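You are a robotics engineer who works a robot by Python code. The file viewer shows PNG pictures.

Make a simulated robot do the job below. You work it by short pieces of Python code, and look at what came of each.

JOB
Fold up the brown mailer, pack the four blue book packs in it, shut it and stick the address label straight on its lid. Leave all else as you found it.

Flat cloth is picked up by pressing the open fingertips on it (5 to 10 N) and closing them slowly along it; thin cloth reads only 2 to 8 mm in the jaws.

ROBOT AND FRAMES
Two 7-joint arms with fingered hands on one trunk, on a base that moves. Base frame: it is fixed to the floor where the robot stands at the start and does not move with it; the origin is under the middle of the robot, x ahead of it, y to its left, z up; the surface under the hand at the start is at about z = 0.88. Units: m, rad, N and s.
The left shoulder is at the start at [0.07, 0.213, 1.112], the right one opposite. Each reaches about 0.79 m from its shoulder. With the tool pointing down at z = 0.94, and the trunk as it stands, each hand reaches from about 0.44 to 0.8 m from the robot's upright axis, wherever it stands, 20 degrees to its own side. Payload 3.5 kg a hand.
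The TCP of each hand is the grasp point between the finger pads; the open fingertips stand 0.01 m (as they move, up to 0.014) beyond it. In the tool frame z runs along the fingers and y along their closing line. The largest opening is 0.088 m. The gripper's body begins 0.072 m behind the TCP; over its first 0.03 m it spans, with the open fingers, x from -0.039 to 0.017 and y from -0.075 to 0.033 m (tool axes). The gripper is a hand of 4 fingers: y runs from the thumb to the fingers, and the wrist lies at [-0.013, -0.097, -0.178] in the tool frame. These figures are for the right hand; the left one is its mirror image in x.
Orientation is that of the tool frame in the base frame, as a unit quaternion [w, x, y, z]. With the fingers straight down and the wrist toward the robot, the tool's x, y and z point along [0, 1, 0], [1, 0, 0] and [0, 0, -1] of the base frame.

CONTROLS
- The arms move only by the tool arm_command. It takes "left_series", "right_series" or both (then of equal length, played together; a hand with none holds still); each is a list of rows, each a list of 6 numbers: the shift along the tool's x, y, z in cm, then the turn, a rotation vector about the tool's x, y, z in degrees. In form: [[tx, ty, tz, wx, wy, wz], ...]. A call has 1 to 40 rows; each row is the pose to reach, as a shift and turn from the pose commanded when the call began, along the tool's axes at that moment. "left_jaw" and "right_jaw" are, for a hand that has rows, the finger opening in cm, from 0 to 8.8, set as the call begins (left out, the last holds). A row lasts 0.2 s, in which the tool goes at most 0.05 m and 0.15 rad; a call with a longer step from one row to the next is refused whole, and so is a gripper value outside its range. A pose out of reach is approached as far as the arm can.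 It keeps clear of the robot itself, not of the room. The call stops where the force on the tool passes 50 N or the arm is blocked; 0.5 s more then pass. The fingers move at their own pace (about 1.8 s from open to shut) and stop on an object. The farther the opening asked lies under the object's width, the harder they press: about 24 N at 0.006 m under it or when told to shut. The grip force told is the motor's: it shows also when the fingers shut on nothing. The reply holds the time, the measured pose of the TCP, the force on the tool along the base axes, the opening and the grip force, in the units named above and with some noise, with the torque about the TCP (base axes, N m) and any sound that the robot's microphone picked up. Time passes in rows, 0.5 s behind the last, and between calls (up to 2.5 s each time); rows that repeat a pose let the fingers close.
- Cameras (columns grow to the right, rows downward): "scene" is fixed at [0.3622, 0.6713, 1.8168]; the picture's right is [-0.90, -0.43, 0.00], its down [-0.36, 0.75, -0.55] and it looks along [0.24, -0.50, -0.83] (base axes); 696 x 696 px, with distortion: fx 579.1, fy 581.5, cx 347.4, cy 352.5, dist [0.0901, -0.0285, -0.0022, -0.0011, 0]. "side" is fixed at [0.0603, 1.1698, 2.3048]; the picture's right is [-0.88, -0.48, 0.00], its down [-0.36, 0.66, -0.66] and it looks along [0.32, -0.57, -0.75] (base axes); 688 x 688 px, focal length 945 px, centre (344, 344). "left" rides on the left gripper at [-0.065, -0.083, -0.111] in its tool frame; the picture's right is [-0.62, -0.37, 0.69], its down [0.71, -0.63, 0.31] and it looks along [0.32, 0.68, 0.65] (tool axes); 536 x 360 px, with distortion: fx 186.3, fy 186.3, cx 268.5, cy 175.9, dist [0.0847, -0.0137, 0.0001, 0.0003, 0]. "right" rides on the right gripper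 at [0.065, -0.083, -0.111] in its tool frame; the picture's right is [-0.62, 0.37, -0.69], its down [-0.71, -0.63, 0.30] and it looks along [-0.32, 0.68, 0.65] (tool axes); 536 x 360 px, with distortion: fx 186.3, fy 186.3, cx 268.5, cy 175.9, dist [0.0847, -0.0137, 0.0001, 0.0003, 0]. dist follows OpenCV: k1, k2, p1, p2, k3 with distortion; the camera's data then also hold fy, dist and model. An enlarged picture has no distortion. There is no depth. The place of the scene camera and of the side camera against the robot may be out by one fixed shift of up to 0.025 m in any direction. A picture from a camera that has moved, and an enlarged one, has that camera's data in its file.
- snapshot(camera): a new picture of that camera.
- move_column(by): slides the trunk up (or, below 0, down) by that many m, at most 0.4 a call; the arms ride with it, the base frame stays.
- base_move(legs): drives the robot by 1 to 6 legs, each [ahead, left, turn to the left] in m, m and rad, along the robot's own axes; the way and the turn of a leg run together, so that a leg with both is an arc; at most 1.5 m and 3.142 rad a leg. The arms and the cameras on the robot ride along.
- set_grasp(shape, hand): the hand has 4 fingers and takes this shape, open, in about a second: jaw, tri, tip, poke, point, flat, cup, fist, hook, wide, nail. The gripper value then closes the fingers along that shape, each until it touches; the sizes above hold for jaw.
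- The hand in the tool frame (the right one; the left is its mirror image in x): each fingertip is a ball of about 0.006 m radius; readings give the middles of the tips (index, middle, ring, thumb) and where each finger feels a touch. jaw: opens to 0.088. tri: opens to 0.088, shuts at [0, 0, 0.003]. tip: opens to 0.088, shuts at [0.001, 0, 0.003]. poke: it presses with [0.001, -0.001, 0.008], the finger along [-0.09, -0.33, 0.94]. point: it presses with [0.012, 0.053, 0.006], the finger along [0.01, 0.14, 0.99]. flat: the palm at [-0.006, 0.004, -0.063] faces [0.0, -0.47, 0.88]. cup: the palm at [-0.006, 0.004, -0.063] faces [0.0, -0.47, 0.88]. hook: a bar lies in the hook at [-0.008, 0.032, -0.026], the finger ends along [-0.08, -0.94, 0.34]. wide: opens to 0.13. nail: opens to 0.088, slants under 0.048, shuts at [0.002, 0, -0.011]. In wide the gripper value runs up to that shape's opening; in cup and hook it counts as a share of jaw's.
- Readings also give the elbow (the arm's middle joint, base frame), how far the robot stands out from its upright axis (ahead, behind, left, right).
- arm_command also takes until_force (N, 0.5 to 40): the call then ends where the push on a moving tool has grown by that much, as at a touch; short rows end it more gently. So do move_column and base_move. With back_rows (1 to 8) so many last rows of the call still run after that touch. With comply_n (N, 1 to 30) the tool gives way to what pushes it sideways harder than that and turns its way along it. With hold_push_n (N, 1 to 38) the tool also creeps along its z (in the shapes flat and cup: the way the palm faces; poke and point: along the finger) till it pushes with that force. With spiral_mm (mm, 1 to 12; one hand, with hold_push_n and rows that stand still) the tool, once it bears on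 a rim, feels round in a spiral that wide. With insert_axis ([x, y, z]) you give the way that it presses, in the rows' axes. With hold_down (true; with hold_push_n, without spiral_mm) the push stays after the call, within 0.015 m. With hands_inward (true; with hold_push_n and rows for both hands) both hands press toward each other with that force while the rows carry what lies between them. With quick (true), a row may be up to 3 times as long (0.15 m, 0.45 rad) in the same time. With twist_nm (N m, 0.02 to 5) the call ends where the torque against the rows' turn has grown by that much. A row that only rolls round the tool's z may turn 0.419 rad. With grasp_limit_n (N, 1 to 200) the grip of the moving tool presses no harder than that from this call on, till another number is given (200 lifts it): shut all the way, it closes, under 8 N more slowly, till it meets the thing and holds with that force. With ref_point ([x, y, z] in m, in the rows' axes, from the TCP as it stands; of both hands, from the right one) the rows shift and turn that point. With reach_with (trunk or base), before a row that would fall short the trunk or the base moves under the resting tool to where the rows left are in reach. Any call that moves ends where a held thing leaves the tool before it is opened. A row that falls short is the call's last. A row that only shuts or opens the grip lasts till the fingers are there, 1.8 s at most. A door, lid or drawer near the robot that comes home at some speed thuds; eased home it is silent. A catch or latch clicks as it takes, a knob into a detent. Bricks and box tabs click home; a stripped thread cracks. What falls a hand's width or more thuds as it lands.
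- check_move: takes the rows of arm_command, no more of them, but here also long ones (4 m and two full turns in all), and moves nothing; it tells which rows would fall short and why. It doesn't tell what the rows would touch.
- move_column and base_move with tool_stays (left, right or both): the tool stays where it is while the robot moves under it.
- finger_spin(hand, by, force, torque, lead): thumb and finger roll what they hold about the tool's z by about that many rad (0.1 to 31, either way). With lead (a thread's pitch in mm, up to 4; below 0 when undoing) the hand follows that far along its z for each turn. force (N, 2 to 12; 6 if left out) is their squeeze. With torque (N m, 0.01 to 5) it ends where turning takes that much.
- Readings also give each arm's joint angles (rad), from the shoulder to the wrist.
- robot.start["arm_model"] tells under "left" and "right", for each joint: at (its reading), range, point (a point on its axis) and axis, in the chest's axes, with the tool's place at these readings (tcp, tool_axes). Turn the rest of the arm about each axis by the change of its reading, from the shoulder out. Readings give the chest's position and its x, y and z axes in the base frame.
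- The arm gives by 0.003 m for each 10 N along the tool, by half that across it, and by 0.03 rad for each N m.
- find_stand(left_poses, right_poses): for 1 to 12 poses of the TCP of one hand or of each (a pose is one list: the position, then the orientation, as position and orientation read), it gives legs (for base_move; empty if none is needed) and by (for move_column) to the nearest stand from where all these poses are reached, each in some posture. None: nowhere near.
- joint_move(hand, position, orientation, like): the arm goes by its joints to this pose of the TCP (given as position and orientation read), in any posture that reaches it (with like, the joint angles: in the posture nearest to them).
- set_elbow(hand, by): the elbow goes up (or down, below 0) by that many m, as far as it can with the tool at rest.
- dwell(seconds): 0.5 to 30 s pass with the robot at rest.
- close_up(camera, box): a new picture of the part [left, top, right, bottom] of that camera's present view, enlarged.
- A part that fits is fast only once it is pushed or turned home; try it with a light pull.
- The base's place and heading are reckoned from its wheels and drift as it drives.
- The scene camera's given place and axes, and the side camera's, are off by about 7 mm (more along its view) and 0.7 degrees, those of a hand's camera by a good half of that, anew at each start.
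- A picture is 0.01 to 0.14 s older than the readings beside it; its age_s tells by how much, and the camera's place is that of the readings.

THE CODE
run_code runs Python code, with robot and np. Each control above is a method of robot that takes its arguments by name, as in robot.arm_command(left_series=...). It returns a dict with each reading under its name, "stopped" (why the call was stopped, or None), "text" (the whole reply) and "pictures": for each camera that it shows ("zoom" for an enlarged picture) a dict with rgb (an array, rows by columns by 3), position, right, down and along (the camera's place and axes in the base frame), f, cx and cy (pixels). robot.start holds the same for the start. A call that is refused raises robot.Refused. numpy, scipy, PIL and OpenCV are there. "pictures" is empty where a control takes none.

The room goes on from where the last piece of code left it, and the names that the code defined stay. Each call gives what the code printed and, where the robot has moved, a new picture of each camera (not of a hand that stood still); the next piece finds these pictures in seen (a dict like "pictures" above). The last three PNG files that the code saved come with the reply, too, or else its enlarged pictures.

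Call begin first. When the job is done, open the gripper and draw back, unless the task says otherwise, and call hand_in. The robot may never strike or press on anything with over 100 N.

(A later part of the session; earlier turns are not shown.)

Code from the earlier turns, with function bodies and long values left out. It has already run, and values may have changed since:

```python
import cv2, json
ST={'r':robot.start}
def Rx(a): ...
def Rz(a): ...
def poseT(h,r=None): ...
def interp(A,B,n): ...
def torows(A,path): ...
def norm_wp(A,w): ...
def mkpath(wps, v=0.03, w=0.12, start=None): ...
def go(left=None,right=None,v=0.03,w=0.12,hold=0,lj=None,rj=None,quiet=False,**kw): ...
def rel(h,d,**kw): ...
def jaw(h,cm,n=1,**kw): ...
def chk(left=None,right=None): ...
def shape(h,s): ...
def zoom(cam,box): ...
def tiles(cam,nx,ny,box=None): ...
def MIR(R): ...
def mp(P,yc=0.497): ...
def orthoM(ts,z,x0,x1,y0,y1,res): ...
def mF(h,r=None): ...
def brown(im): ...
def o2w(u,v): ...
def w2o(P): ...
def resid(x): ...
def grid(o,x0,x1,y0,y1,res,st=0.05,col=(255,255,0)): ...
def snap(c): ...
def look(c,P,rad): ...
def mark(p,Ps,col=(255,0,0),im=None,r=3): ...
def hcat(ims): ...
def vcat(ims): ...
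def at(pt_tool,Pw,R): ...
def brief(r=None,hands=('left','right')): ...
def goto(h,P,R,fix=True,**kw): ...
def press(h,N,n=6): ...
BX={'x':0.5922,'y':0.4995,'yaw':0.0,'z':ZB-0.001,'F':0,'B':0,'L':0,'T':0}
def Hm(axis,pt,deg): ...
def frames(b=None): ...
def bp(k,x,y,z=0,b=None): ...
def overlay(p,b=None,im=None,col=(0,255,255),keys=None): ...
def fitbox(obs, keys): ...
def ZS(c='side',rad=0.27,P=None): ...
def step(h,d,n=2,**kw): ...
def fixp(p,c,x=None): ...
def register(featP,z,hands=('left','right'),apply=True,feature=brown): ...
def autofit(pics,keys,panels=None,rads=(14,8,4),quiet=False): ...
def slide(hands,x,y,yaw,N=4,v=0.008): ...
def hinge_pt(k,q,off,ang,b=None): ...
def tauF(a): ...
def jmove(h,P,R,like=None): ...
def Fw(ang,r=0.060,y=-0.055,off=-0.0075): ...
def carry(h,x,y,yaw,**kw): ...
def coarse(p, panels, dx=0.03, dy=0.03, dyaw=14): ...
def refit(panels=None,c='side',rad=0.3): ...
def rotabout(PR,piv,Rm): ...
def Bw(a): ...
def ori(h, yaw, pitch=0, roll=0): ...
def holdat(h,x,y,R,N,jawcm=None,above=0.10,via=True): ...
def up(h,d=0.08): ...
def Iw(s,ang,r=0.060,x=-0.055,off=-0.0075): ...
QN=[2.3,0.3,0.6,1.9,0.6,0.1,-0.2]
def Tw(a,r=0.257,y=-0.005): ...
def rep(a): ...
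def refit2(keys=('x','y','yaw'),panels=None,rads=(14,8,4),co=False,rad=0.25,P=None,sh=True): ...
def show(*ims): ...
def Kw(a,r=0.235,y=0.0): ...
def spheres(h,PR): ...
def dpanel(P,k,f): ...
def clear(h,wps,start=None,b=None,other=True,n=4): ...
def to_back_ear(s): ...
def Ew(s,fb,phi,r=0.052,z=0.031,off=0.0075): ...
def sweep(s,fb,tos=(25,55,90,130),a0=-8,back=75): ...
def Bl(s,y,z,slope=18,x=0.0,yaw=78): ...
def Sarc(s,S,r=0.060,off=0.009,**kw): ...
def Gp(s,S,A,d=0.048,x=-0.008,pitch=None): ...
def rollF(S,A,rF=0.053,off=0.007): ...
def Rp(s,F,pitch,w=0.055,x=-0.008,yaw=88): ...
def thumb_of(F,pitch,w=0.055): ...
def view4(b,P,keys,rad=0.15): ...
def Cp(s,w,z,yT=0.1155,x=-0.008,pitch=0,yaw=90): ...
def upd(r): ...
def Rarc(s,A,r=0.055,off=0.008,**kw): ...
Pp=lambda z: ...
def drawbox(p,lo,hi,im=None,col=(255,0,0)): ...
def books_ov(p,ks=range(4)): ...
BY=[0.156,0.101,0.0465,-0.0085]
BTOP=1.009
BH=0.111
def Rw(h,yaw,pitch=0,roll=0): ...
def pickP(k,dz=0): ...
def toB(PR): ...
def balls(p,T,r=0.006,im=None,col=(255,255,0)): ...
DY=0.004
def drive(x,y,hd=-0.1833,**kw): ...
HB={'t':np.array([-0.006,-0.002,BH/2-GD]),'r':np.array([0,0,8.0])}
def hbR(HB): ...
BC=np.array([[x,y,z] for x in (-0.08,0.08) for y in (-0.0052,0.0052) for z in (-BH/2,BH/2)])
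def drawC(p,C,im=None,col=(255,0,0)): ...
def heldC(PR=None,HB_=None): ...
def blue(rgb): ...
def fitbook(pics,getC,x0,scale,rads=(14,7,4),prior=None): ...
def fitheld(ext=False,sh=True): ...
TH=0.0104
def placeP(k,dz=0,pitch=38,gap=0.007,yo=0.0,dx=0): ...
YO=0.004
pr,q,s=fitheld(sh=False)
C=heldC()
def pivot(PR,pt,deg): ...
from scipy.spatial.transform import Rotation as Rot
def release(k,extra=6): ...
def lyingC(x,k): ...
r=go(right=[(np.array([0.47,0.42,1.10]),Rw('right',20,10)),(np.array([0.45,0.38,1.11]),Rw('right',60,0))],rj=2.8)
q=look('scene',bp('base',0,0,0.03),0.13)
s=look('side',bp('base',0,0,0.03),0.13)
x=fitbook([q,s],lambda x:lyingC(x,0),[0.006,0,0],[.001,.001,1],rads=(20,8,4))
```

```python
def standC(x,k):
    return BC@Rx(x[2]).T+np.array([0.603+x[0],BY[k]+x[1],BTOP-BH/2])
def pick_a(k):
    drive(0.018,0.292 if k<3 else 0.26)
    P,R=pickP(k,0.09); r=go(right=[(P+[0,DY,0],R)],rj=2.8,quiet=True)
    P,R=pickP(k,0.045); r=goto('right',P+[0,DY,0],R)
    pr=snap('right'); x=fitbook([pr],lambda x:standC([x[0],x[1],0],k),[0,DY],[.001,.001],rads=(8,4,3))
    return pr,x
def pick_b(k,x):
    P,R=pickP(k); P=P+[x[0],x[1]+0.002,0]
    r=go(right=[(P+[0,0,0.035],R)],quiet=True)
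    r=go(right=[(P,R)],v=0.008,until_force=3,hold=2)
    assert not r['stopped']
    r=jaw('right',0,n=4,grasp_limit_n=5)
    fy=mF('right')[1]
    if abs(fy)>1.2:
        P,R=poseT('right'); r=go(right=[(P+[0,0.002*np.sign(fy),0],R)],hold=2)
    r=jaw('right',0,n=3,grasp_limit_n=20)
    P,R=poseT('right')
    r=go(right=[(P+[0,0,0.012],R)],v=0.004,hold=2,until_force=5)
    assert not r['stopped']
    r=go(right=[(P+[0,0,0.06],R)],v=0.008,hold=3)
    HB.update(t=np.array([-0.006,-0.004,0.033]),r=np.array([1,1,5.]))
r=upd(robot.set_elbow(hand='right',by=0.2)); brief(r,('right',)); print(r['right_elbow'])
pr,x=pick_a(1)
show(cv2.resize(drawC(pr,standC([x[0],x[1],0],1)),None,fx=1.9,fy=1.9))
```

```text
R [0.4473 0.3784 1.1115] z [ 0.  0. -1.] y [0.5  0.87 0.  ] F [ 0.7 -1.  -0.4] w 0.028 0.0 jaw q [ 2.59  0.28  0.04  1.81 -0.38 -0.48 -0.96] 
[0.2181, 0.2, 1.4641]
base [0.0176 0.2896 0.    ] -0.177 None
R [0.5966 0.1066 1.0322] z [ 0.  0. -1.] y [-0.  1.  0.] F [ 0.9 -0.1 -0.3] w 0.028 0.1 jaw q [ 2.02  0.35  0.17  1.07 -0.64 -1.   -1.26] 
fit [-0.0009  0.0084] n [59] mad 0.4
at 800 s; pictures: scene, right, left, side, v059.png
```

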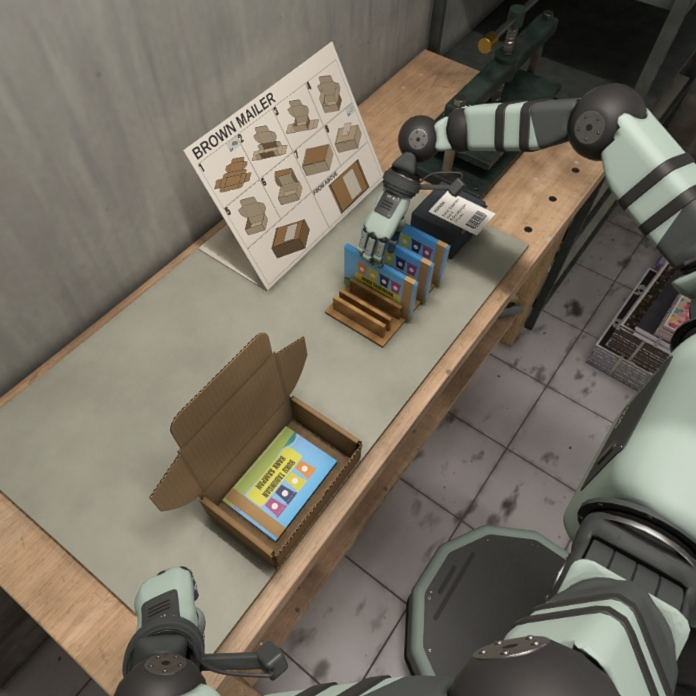

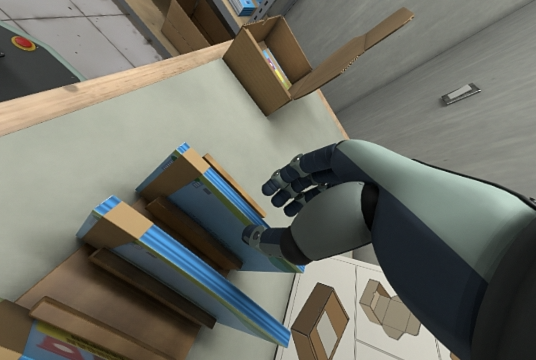

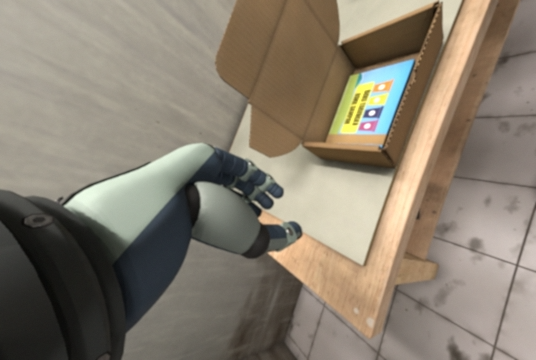

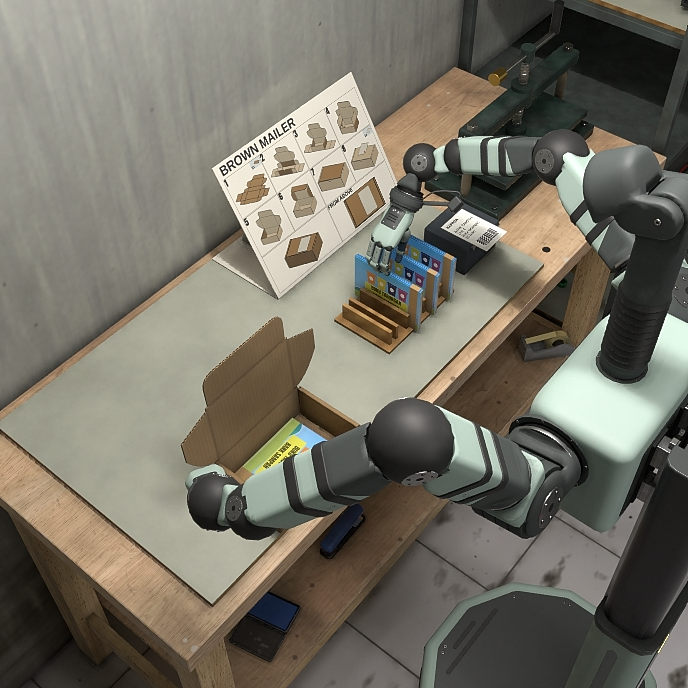

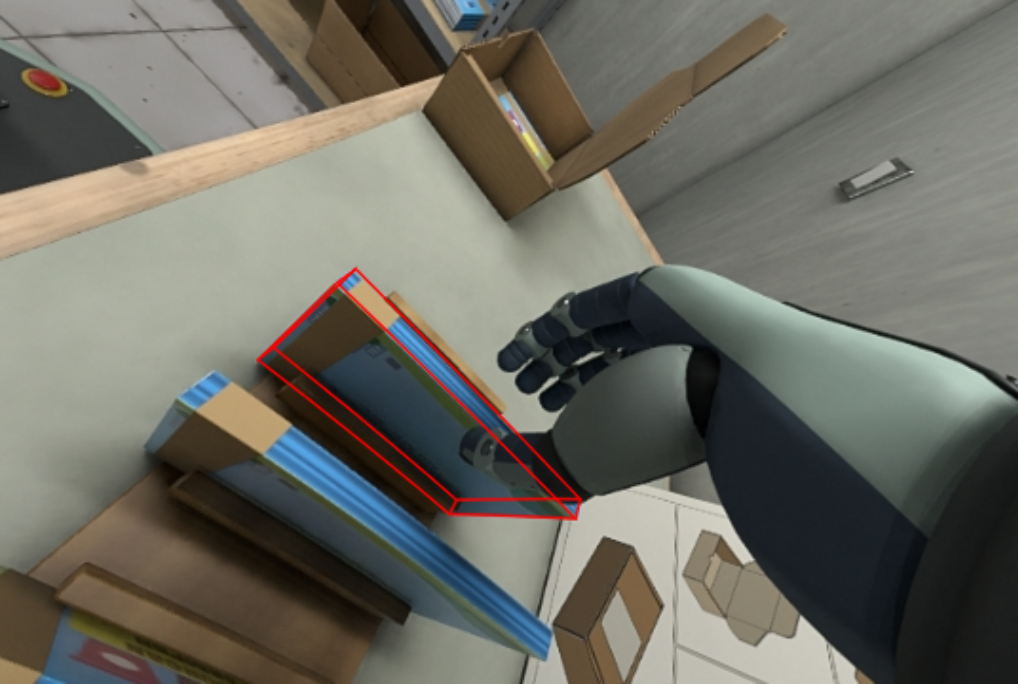

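```python
pick_b(1,x)
def carry(k):
    P,R=poseT('right')
    r=go(right=[(np.array([0.59,max(P[1]+0.03,0.16),1.08]),Rw('right',90)),(np.array([0.50,0.26,1.11]),Rw('right',50)),(np.array([0.49,0.26,1.11]),Rw('right',5))],v=0.025,w=0.1)
    drive(-0.11,0.54)
    fitheld(sh=False)
    r=go(right=[placeP(k,0.125-TH*k,pitch=20,dx=-0.06,yo=YO),placeP(k,0.10-TH*k,dx=-0.02,yo=YO)],v=0.02,w=0.08,hold=2)
    pr,q,s=fitheld(sh=False); C=heldC()
    d=fitbook([q,s],lambda x:C+x,[0,-YO,0],[.001,.001,.0002],rads=(20,8,4))
    ks=['base','F','B','Sl','Sr','L']; b=dict(BX,x=BX['x']-d[0],y=BX['y']-d[1])
    show(cv2.resize(drawC(pr,C,overlay(pr,b,keys=ks)),None,fx=1.5,fy=1.5),drawC(q,C+d,overlay(q,keys=ks)),drawC(s,C+d,overlay(s,keys=ks)))
    return d
YO=0.007
d=carry(1)
```

```text
R [0.5941 0.1099 0.9867] z [-0.  0. -1.] y [0. 1. 0.] Fm [-0.3 -0.1  0.2] w 0.028 0.0 jaw q [ 1.93  0.33  0.15  1.06 -0.64 -0.92 -1.3 ] 
R [0.5941 0.1099 0.9867] z [-0.  0. -1.] y [0. 1. 0.] Fm [0.  0.2 0. ] w 0.0061 5.2 jaw q [ 1.93  0.33  0.15  1.06 -0.64 -0.92 -1.3 ] {'touch': [[0.0051, 0.0043, 0.0043], [-0.0086, 0.0043, 0.0026], [-0.0248, 0.0031, 0.0004], [0.0005, -0.0059, 0.0021]]}
R [0.5943 0.1099 0.9866] z [-0.  0. -1.] y [-0.  1.  0.] Fm [ 0.4 -0.2  0.1] w 0.0042 20.0 jaw q [ 1.93  0.33  0.15  1.06 -0.64 -0.92 -1.3 ] {'touch': [[0.0064, 0.004, 0.0037], [-0.009, 0.004, 0.0031], [-0.0228, 0.0042, 0.0001], [0.0, -0.0058, 0.0018]]}
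R [0.5952 0.1106 0.9968] z [-0.  0. -1.] y [0. 1. 0.] Fm [ 0.1 -0.  -1. ] w 0.0042 20.4 jaw q [ 1.95  0.33  0.16  1.06 -0.64 -0.94 -1.28] {'touch': [[0.0067, 0.0045, 0.0037], [-0.0081, 0.0034, 0.0031], [-0.0222, 0.0042, 0.0005], [-0.0002, -0.0057, 0.0029]]}
R [0.5942 0.1093 1.049 ] z [-0.  0. -1.] y [0. 1. 0.] Fm [ 0.  -0.1 -1. ] w 0.004 19.7 jaw q [ 2.06  0.35  0.16  1.09 -0.65 -1.   -1.23] {'touch': [[0.0073, 0.0044, 0.0033], [-0.0085, 0.0036, 0.0027], [-0.0234, 0.0026, 0.0006], [0.0005, -0.0062, 0.0019]]}
R [0.4894 0.261  1.1078] z [ 0.  0. -1.] y [1.   0.08 0.  ] F [-0.3 -0.8 -0.6] w 0.0042 20.2 jaw q [ 2.75 -0.12  0.56  2.08  0.38 -0.05  0.32] {'touch': [[0.0037, 0.0034, 0.0028], [-0.0082, 0.003, 0.0028], [-0.0227, 0.0022, 0.0001], [0.0, -0.0063, 0.002]]}
base [-0.1097  0.5355  0.    ] -0.17 None
fit [-0.0084 -0.0017  0.0322  0.4708  0.3555  5.1607] n [86] mad 0.07
R [0.4861 0.5158 1.0685] z [ 0.62  0.01 -0.78] y [0.78 0.1  0.62] Fm [ 0.3 -0.1 -0.6] w 0.0047 19.8 jaw q [ 2.21 -0.18  0.6   1.87  0.88  0.89  0.41] {'touch': [[0.0025, 0.0041, 0.0031], [-0.0098, 0.0028, 0.0022], [-0.0234, 0.0022, 0.0], [-0.0006, -0.0059, 0.0014]]}
fit [-0.01   -0.0032  0.033   2.1237 -0.0653  5.5596] n [84] mad 0.04
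fit [ 0.0081 -0.0117 -0.0112] n [32, 24] mad 0.21
at 818 s; pictures: scene, right, left, side, v060.png
```

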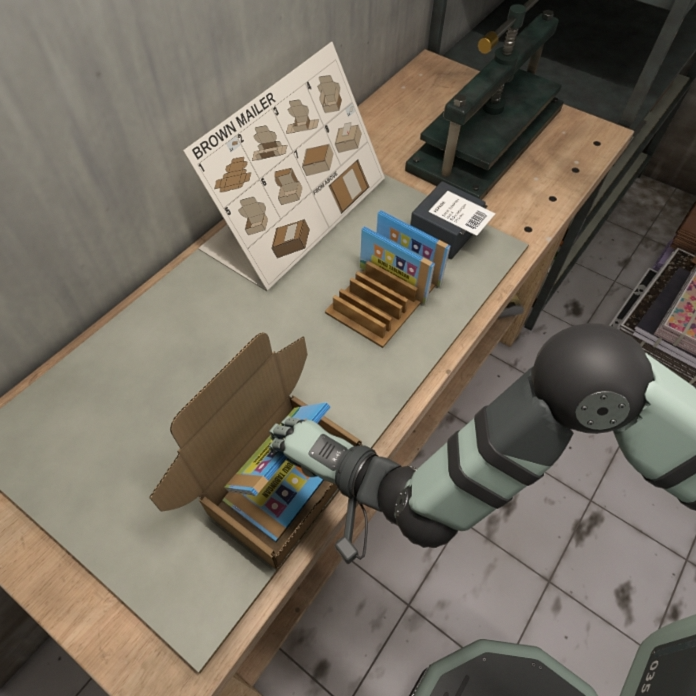

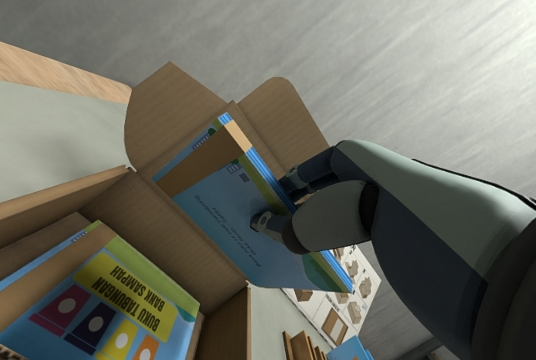

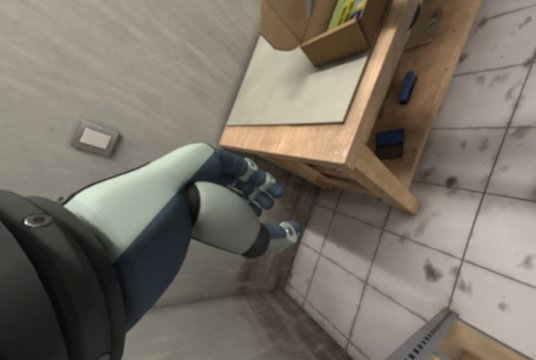

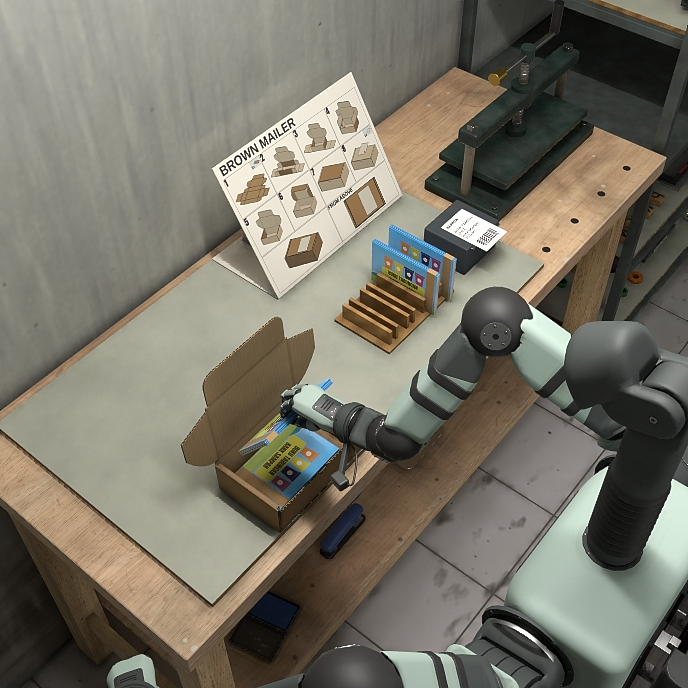

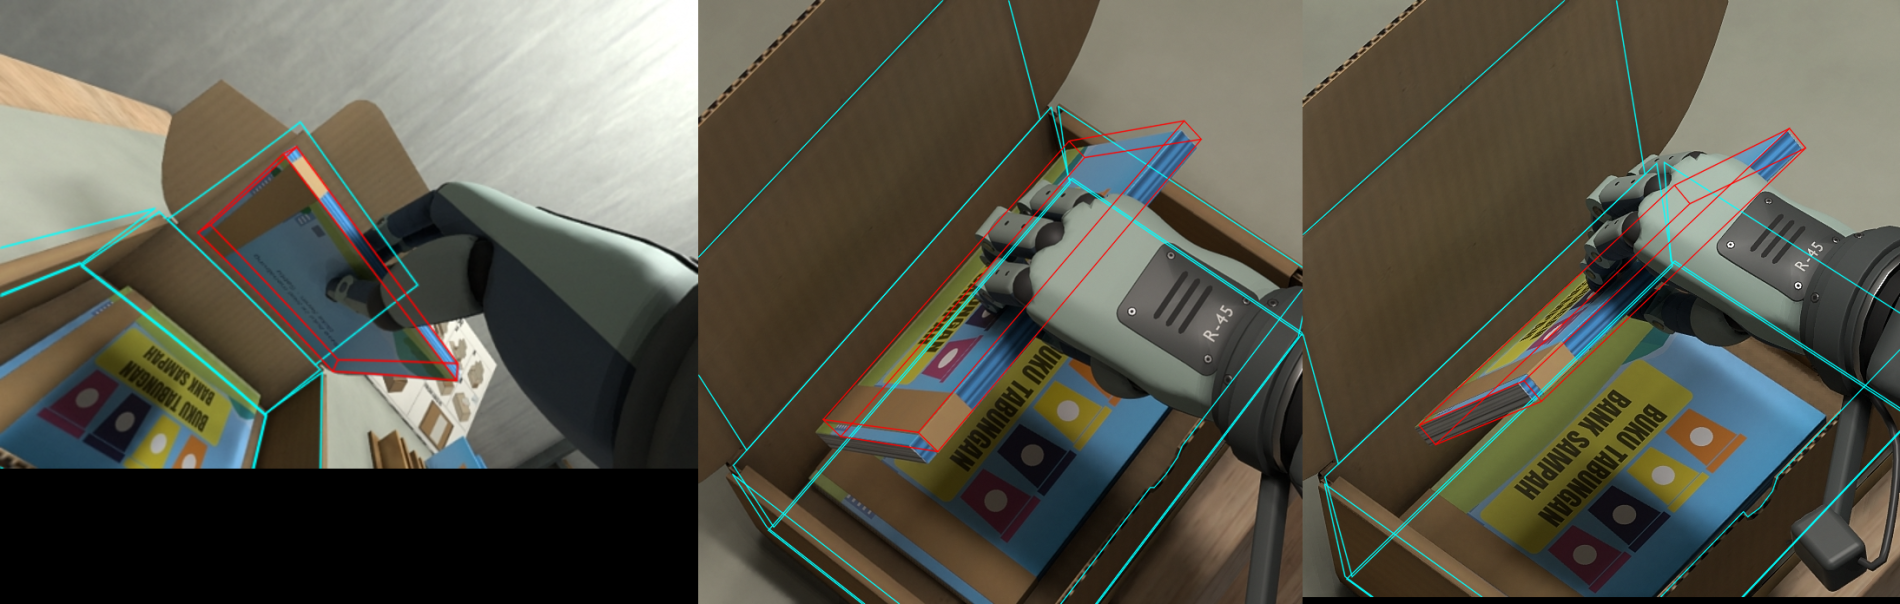

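```python
def drift_box(pics,init=(0,0.006)):
    b0=dict(BX); BX.update(x=b0['x']+init[0],y=b0['y']+init[1])
    autofit(pics,['x','y'],panels=['L','T','Dl','Dr','R1l','R1r'],rads=(6,4,3),quiet=False)
    d=np.array([BX['x']-b0['x'],BX['y']-b0['y']]); BX.update(b0); return d
pr=snap('right'); C=heldC(); q=look('scene',C.mean(0),0.12); s=look('side',C.mean(0),0.12)
d2=fitbook([q,s],lambda x:C+np.r_[x,0],[0,-YO],[.001,.001],rads=(20,8,4))
d1=drift_box([pr]); print(d1,-d2)
ks=['base','F','B','R1l','R1r','L','T','Dl']; b=dict(BX,x=BX['x']+d1[0],y=BX['y']+d1[1])
show(cv2.resize(drawC(pr,C,overlay(pr,b,keys=ks)),None,fx=1.9,fy=1.9),drawC(q,C-np.r_[d1,0]))
```

```text
fit [ 0.0033 -0.0019] n [34, 24] mad 0.31
{'x': 0.5065, 'y': 0.5061} n 170 mad 1.33
[0.0035 0.0049] [-0.0033  0.0019]
at 818 s; pictures: v061.png
```

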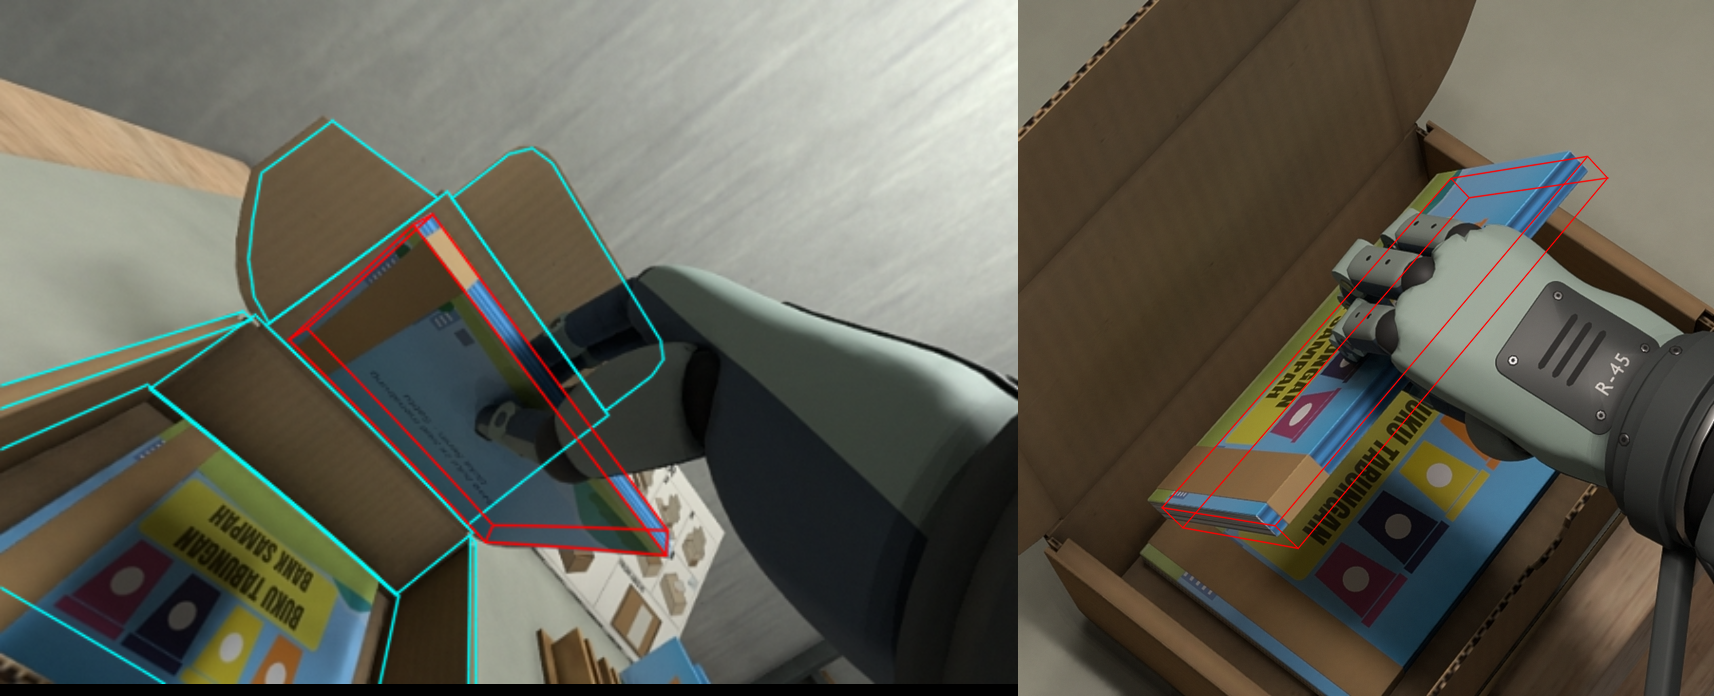

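```python
def lay(k,yo,dx,pitch=40,extra=5):
    r=go(right=[placeP(k,0.04,yo=yo,dx=dx-0.005,pitch=pitch)],v=0.012,quiet=True)
    r=go(right=[placeP(k,0.012,yo=yo,dx=dx,pitch=pitch)],v=0.008,until_force=3,hold=2)
    if not r['stopped']: r=go(right=[placeP(k,-0.005,yo=yo,dx=dx,pitch=pitch)],v=0.003,until_force=2,hold=2)
    C=heldC()-bp('base',0,0); print('low z',C[:,2].min().round(4),'max x',C[:,0].max().round(4))
    assert C[:,2].min()<TH*k+0.008
    release(k,extra)
    r=go(right=[(np.array([0.46,0.42,1.10]),Rw('right',20,10)),(np.array([0.42,0.38,1.11]),Rw('right',60,0))],rj=2.8,quiet=True)
    r=upd(robot.set_elbow(hand='right',by=0.2)); brief(r,('right',))
    q=look('scene',bp('base',0,0,0.03),0.13); s=look('side',bp('base',0,0,0.03),0.13)
    show(q['rgb'],s['rgb'])
lay(1,0.003,-0.003,pitch=41,extra=6)
```

```text
R [0.4993 0.5123 0.9878] z [ 0.68  0.01 -0.73] y [0.73 0.11 0.68] Fm [-0.1  0.2 -0.6] w 0.0038 19.8 jaw q [ 1.9  -0.19  0.54  1.68  0.91  1.13  0.38] {'touch': [[0.0034, 0.0055, 0.0035], [-0.009, 0.0038, 0.0024], [-0.0233, 0.0021, -0.0007], [-0.0017, -0.0059, 0.0012]]}
R [0.4988 0.5145 0.9719] z [ 0.69  0.01 -0.73] y [0.72 0.11 0.68] Fm [-0.3  0.1 -0.1] w 0.0038 20.0 jaw q [ 1.85 -0.2   0.53  1.64  0.92  1.16  0.38] {'touch': [[0.0032, 0.0049, 0.0034], [-0.0094, 0.0034, 0.003], [-0.0232, 0.0025, -0.0003], [-0.0005, -0.0062, 0.0023]]}
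low z 0.007 max x 0.0587
R [0.4934 0.5142 0.9663] z [ 0.76  0.01 -0.65] y [0.65 0.1  0.76] Fm [-0.3  0.3 -0.3] w 0.0038 19.7 jaw q [ 1.71 -0.15  0.62  1.58  1.1   1.36  0.43] {'touch': [[0.0024, 0.0034, 0.0025], [-0.0088, 0.003, 0.0024], [-0.023, 0.0017, -0.0005], [-0.0008, -0.0054, 0.0017]]}
R [0.4931 0.5143 0.9661] z [ 0.76  0.01 -0.65] y [0.65 0.1  0.76] Fm [-0.1 -0.1 -0.3] w 0.0227 0.1 jaw q [ 1.71 -0.15  0.62  1.58  1.1   1.35  0.43] {'touch': [None, None, None, [-0.0004, -0.0135, 0.0018]]}
R [0.4621 0.516  0.9922] z [ 0.76  0.01 -0.65] y [0.65 0.1  0.75] F [0.1 0.  0.3] w 0.023 0.1 jaw q [1.62 0.09 0.95 1.75 1.21 1.56 0.18] 
R [0.4524 0.5177 1.0529] z [ 0.76  0.01 -0.65] y [0.65 0.1  0.75] Fm [-0.1 -0.1 -0.2] w 0.023 0.1 jaw q [ 1.59  0.29  1.26  1.94  1.17  1.6  -0.18] 
R [0.4184 0.3786 1.1082] z [ 0.  0. -1.] y [0.5  0.87 0.  ] F [-0.3  1.   0.4] w 0.0276 0.0 jaw q [ 2.55  0.35  0.1   1.74 -0.3  -0.52 -1.01] 
  > right hand out of reach, approached as far as the arm can: row 1
at 835 s; pictures: scene, right, side, v062.png
```

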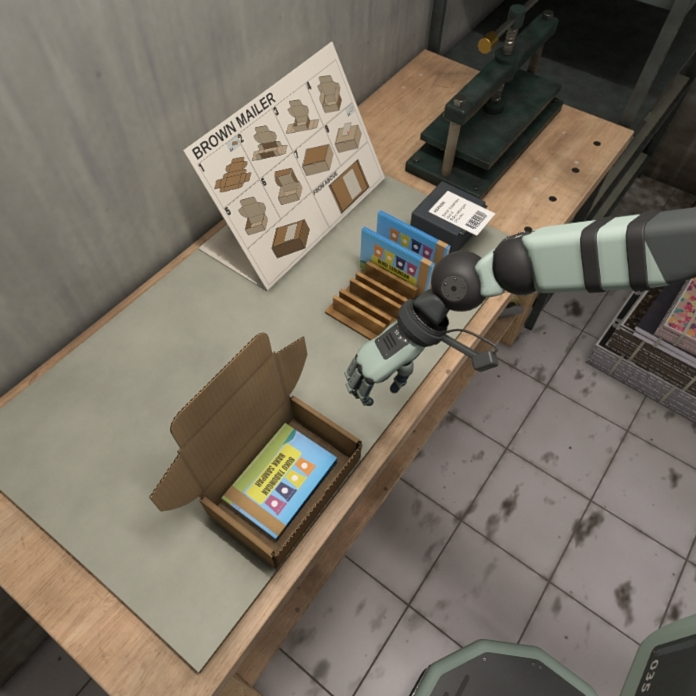

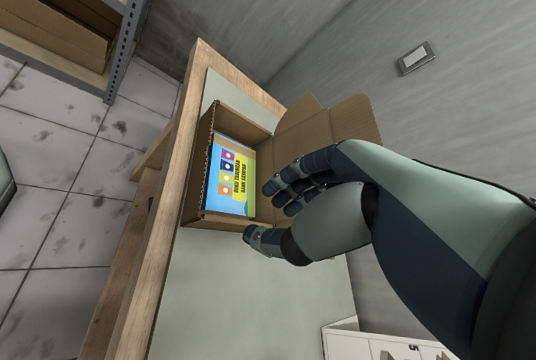

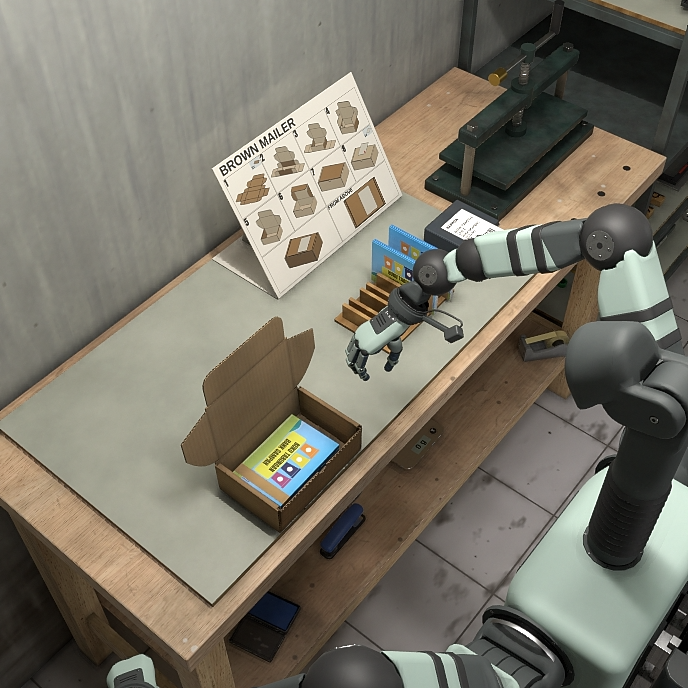

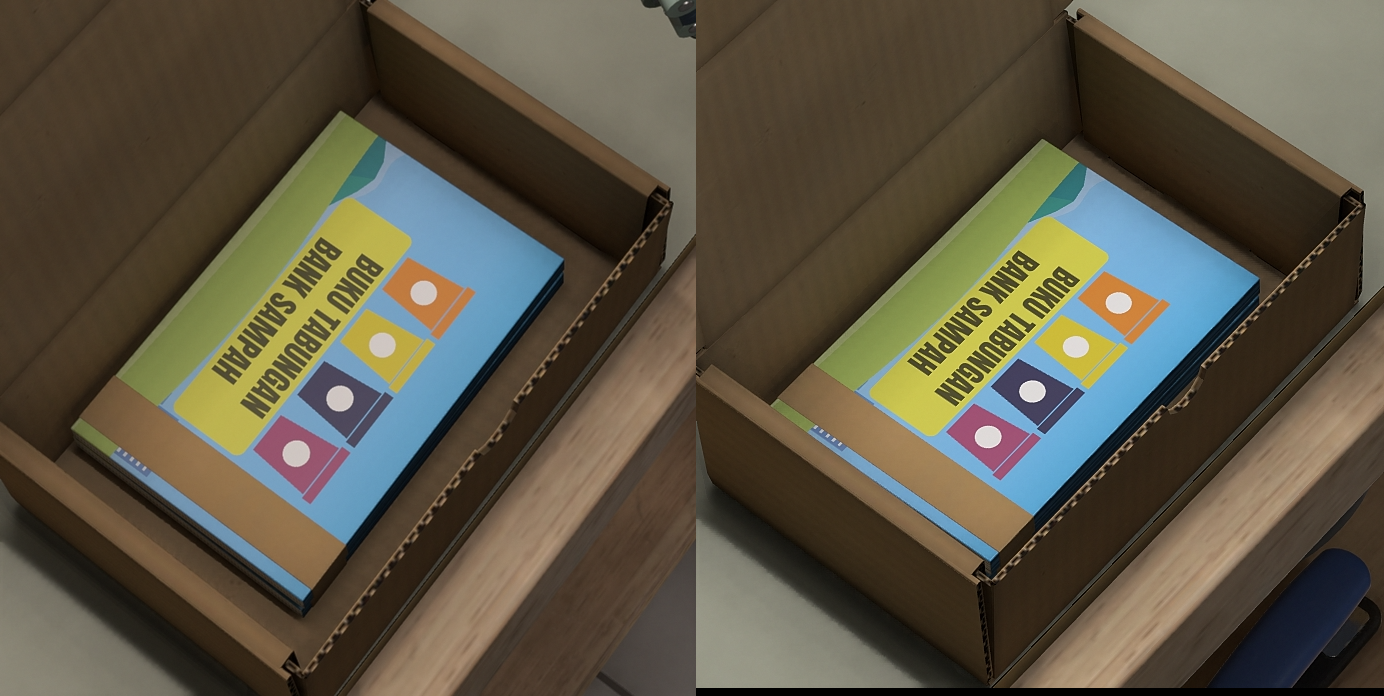

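```python
DY=0.007
pr,x=pick_a(2)
show(cv2.resize(drawC(pr,standC([x[0],x[1],0],2)),None,fx=1.5,fy=1.5))
assert abs(x[1]-DY)<0.007 and abs(x[0])<0.008
pick_b(2,x+[0,-0.001])
def carry(k):
    P,R=poseT('right')
    r=go(right=[(np.array([0.59,max(P[1]+0.03,0.16),1.08]),Rw('right',90)),(np.array([0.50,0.26,1.11]),Rw('right',50)),(np.array([0.49,0.26,1.11]),Rw('right',5))],v=0.025,w=0.1)
    drive(-0.11,0.54)
    fitheld(sh=False)
    r=go(right=[placeP(k,0.125-TH*k,pitch=20,dx=-0.06,yo=YO),placeP(k,0.10-TH*k,dx=-0.02,yo=YO)],v=0.02,w=0.08,hold=2)
    pr,q,s=fitheld(sh=False); C=heldC()
    d2=-fitbook([q,s],lambda x:C+np.r_[x,0],[0,-YO],[.001,.001],rads=(20,8,4)); d1=drift_box([pr],init=(0,YO)); print(d1,d2)
    d=(d1+d2)/2; ks=['base','F','B','R1l','R1r','L','T','Dl']; b=dict(BX,x=BX['x']+d[0],y=BX['y']+d[1])
    show(cv2.resize(drawC(pr,C,overlay(pr,b,keys=ks)),None,fx=1.5,fy=1.5),drawC(q,C-np.r_[d,0],overlay(q,keys=ks)),drawC(s,C-np.r_[d,0],overlay(s,keys=ks)))
    return d
YO=0.004
d=carry(2)
```

```text
base [0.01   0.3036 0.    ] -0.17 None
R [0.5978 0.0534 1.0328] z [-0. -0. -1.] y [-0.01  1.   -0.  ] F [0.7 0.4 0.1] w 0.0276 0.0 jaw q [ 1.98  0.49  0.22  0.96 -0.58 -1.16 -1.37] 
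fit [0.0017 0.0129] n [59] mad 0.02
R [0.5991 0.0582 0.9857] z [ 0.01 -0.   -1.  ] y [ 0.  1. -0.] Fm [-0.1 -0.2 -0.1] w 0.0276 0.1 jaw q [ 1.89  0.47  0.2   0.95 -0.58 -1.06 -1.41] 
R [0.5992 0.0585 0.9862] z [ 0.01 -0.   -1.  ] y [ 0.  1. -0.] Fm [ 0.1 -0.1  0.4] w 0.0025 5.3 jaw q [ 1.89  0.47  0.2   0.95 -0.58 -1.06 -1.41] {'touch': [[0.0043, 0.002, 0.0041], [-0.0087, 0.0018, 0.0036], [-0.0227, 0.002, 0.0007], [0.0003, -0.0081, 0.0031]]}
R [0.5995 0.0584 0.9858] z [ 0.01 -0.   -1.  ] y [ 0.  1. -0.] Fm [0.1 0.1 0.6] w 0.0018 19.7 jaw q [ 1.89  0.47  0.2   0.95 -0.58 -1.06 -1.41] {'touch': [[0.0063, 0.0019, 0.0027], [-0.0081, 0.0018, 0.0043], [-0.0237, 0.0031, -0.0003], [0.0012, -0.0072, 0.0034]]}
R [0.5996 0.0597 0.9967] z [ 0. -0. -1.] y [ 0.  1. -0.] Fm [-0.5  0.4 -1.4] w 0.0011 20.1 jaw q [ 1.91  0.47  0.21  0.95 -0.58 -1.08 -1.4 ] {'touch': [[0.0028, 0.0025, 0.0038], [-0.0089, 0.0023, 0.0038], [-0.0229, 0.0017, 0.0005], [0.0003, -0.0079, 0.0032]]}
R [0.5999 0.0566 1.0459] z [ 0.01 -0.   -1.  ] y [ 0.  1. -0.] Fm [ 0.3 -0.2 -1. ] w 0.0007 20.0 jaw q [ 2.02  0.48  0.2   0.99 -0.58 -1.14 -1.35] {'touch': [[0.0064, 0.0032, 0.0035], [-0.0073, 0.002, 0.0035], [-0.0215, 0.0012, 0.0005], [0.0014, -0.007, 0.0027]]}
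R [0.4892 0.2623 1.1117] z [ 0.  0. -1.] y [1.   0.09 0.  ] F [-0.3  0.  -0.4] w 0.0006 20.0 jaw q [ 2.79 -0.13  0.49  2.1   0.3  -0.05  0.3 ] {'touch': [[0.0062, 0.0024, 0.0044], [-0.0083, 0.0026, 0.0039], [-0.0231, 0.0005, -0.0004], [0.001, -0.0072, 0.0033]]}
base [-0.1055  0.5409  0.    ] -0.167 None
fit [-0.0004 -0.0036  0.0314  1.2346  2.8726  4.1681] n [84] mad 0.29
R [0.489  0.5064 1.0679] z [ 0.64 -0.04 -0.77] y [0.77 0.09 0.63] Fm [ 0.7 -0.1 -0.4] w 0.0002 20.0 jaw q [ 2.21 -0.2   0.59  1.88  1.    0.89  0.52] {'touch': [[0.0071, 0.0031, 0.0046], [-0.007, 0.0004, 0.004], [-0.0213, -0.0007, 0.0003], [0.0017, -0.0082, 0.0024]]}
fit [-0.0015 -0.003   0.0319  1.8766  1.9585  7.668 ] n [84] mad 0.03
fit [ 0.0035 -0.0071] n [32, 19] mad 0.5
{'x': 0.5114, 'y': 0.502} n 147 mad 3.62
[0.0084 0.0008] [-0.0035  0.0071]
at 859 s; pictures: scene, right, left, side, v063.png, v064.png
```

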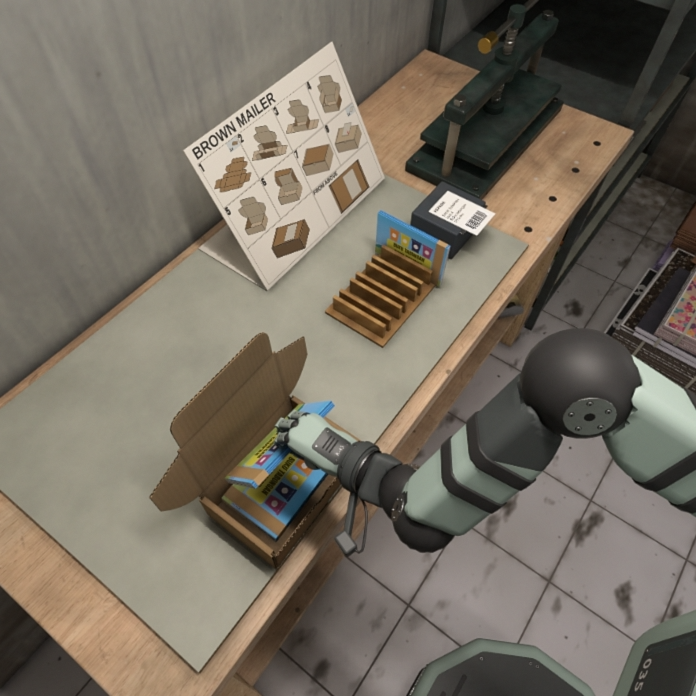

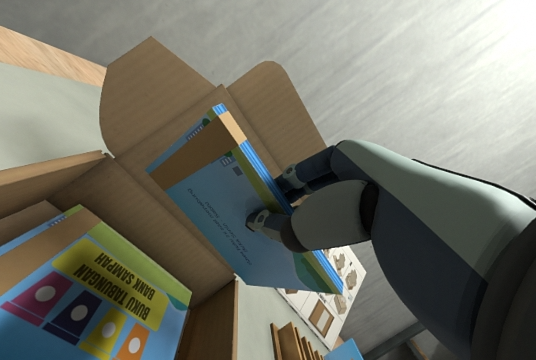

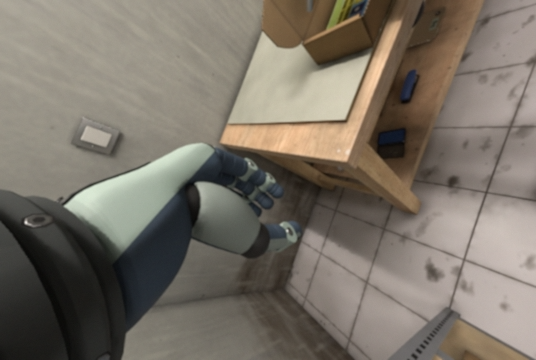

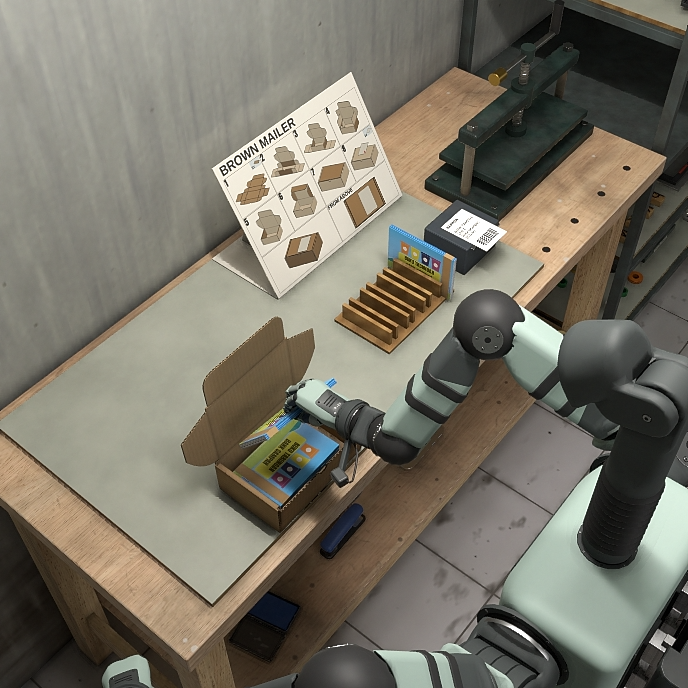

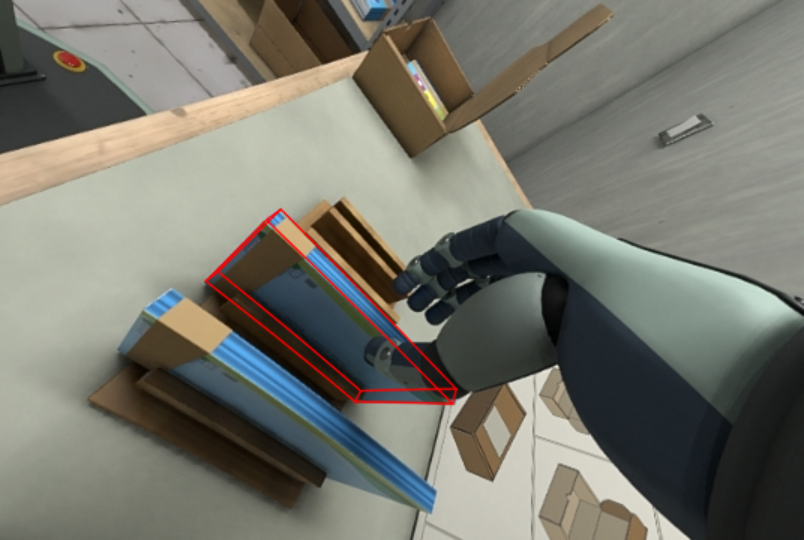

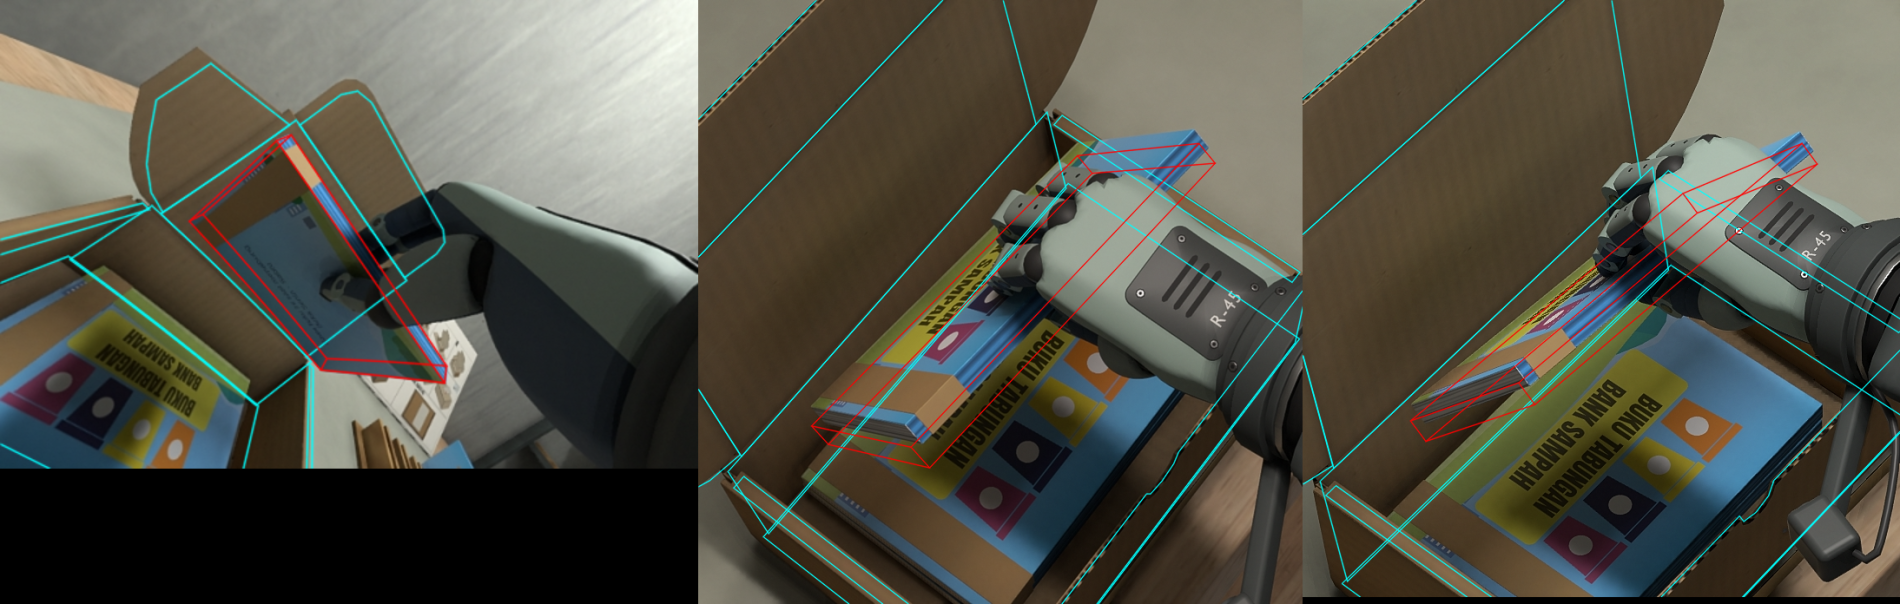

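```python
lay(2,0.0075,-0.0035,pitch=43,extra=7)
```

```text
R [0.4963 0.5117 0.9951] z [ 0.71 -0.02 -0.71] y [0.7  0.14 0.7 ] Fm [ 0.2 -0.1 -1. ] w 0.0005 19.9 jaw q [ 1.89 -0.19  0.56  1.71  1.08  1.17  0.48] {'touch': [[0.0046, 0.0037, 0.0038], [-0.0084, 0.0005, 0.0026], [-0.0221, -0.0018, 0.0001], [0.0014, -0.0069, 0.0028]]}
R [0.4978 0.5132 0.9815] z [ 0.71 -0.02 -0.71] y [0.7  0.14 0.7 ] Fm [-0.3 -0.1  0.6] w 0.0008 20.0 jaw q [ 1.84 -0.2   0.55  1.67  1.05  1.19  0.44] {'touch': [[0.0054, 0.0033, 0.0043], [-0.009, 0.0005, 0.0028], [-0.0218, -0.0005, -0.0004], [-0.001, -0.0075, 0.0034]]}
low z 0.0188 max x 0.0581
R [0.4923 0.5126 0.9732] z [ 0.79 -0.02 -0.62] y [0.61 0.14 0.78] Fm [ 0.3  0.1 -0.1] w 0.0006 19.7 jaw q [ 1.65 -0.08  0.71  1.59  1.25  1.48  0.42] {'touch': [[0.0048, 0.0038, 0.0038], [-0.0088, 0.0003, 0.0035], [-0.0225, -0.0009, 0.0], [-0.0001, -0.0081, 0.0028]]}
R [0.4923 0.5125 0.9732] z [ 0.79 -0.02 -0.62] y [0.62 0.14 0.78] Fm [-0.  -0.1 -0.4] w 0.0243 0.0 jaw q [ 1.65 -0.08  0.71  1.59  1.25  1.48  0.42] {'touch': [None, None, None, [-0.0004, -0.0142, 0.0014]]}
R [0.461  0.5137 0.9988] z [ 0.79 -0.03 -0.62] y [0.62 0.14 0.78] F [ 0.  -0.8  0.3] w 0.0217 0.1 jaw q [1.55 0.17 1.04 1.8  1.23 1.68 0.05] 
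R [0.449  0.5125 1.0586] z [ 0.79 -0.02 -0.62] y [0.62 0.14 0.78] Fm [0.1 0.1 0.1] w 0.0217 0.0 jaw q [ 1.53  0.34  1.31  1.99  1.18  1.69 -0.28] 
R [0.4193 0.3826 1.1103] z [ 0. -0. -1.] y [ 0.5   0.87 -0.  ] F [ 0.7 -0.6 -0.2] w 0.0269 0.0 jaw q [ 2.56  0.24 -0.06  1.76 -0.5  -0.49 -0.93] 
  > right hand out of reach, approached as far as the arm can: row 1
at 876 s; pictures: scene, right, side, v065.png
```

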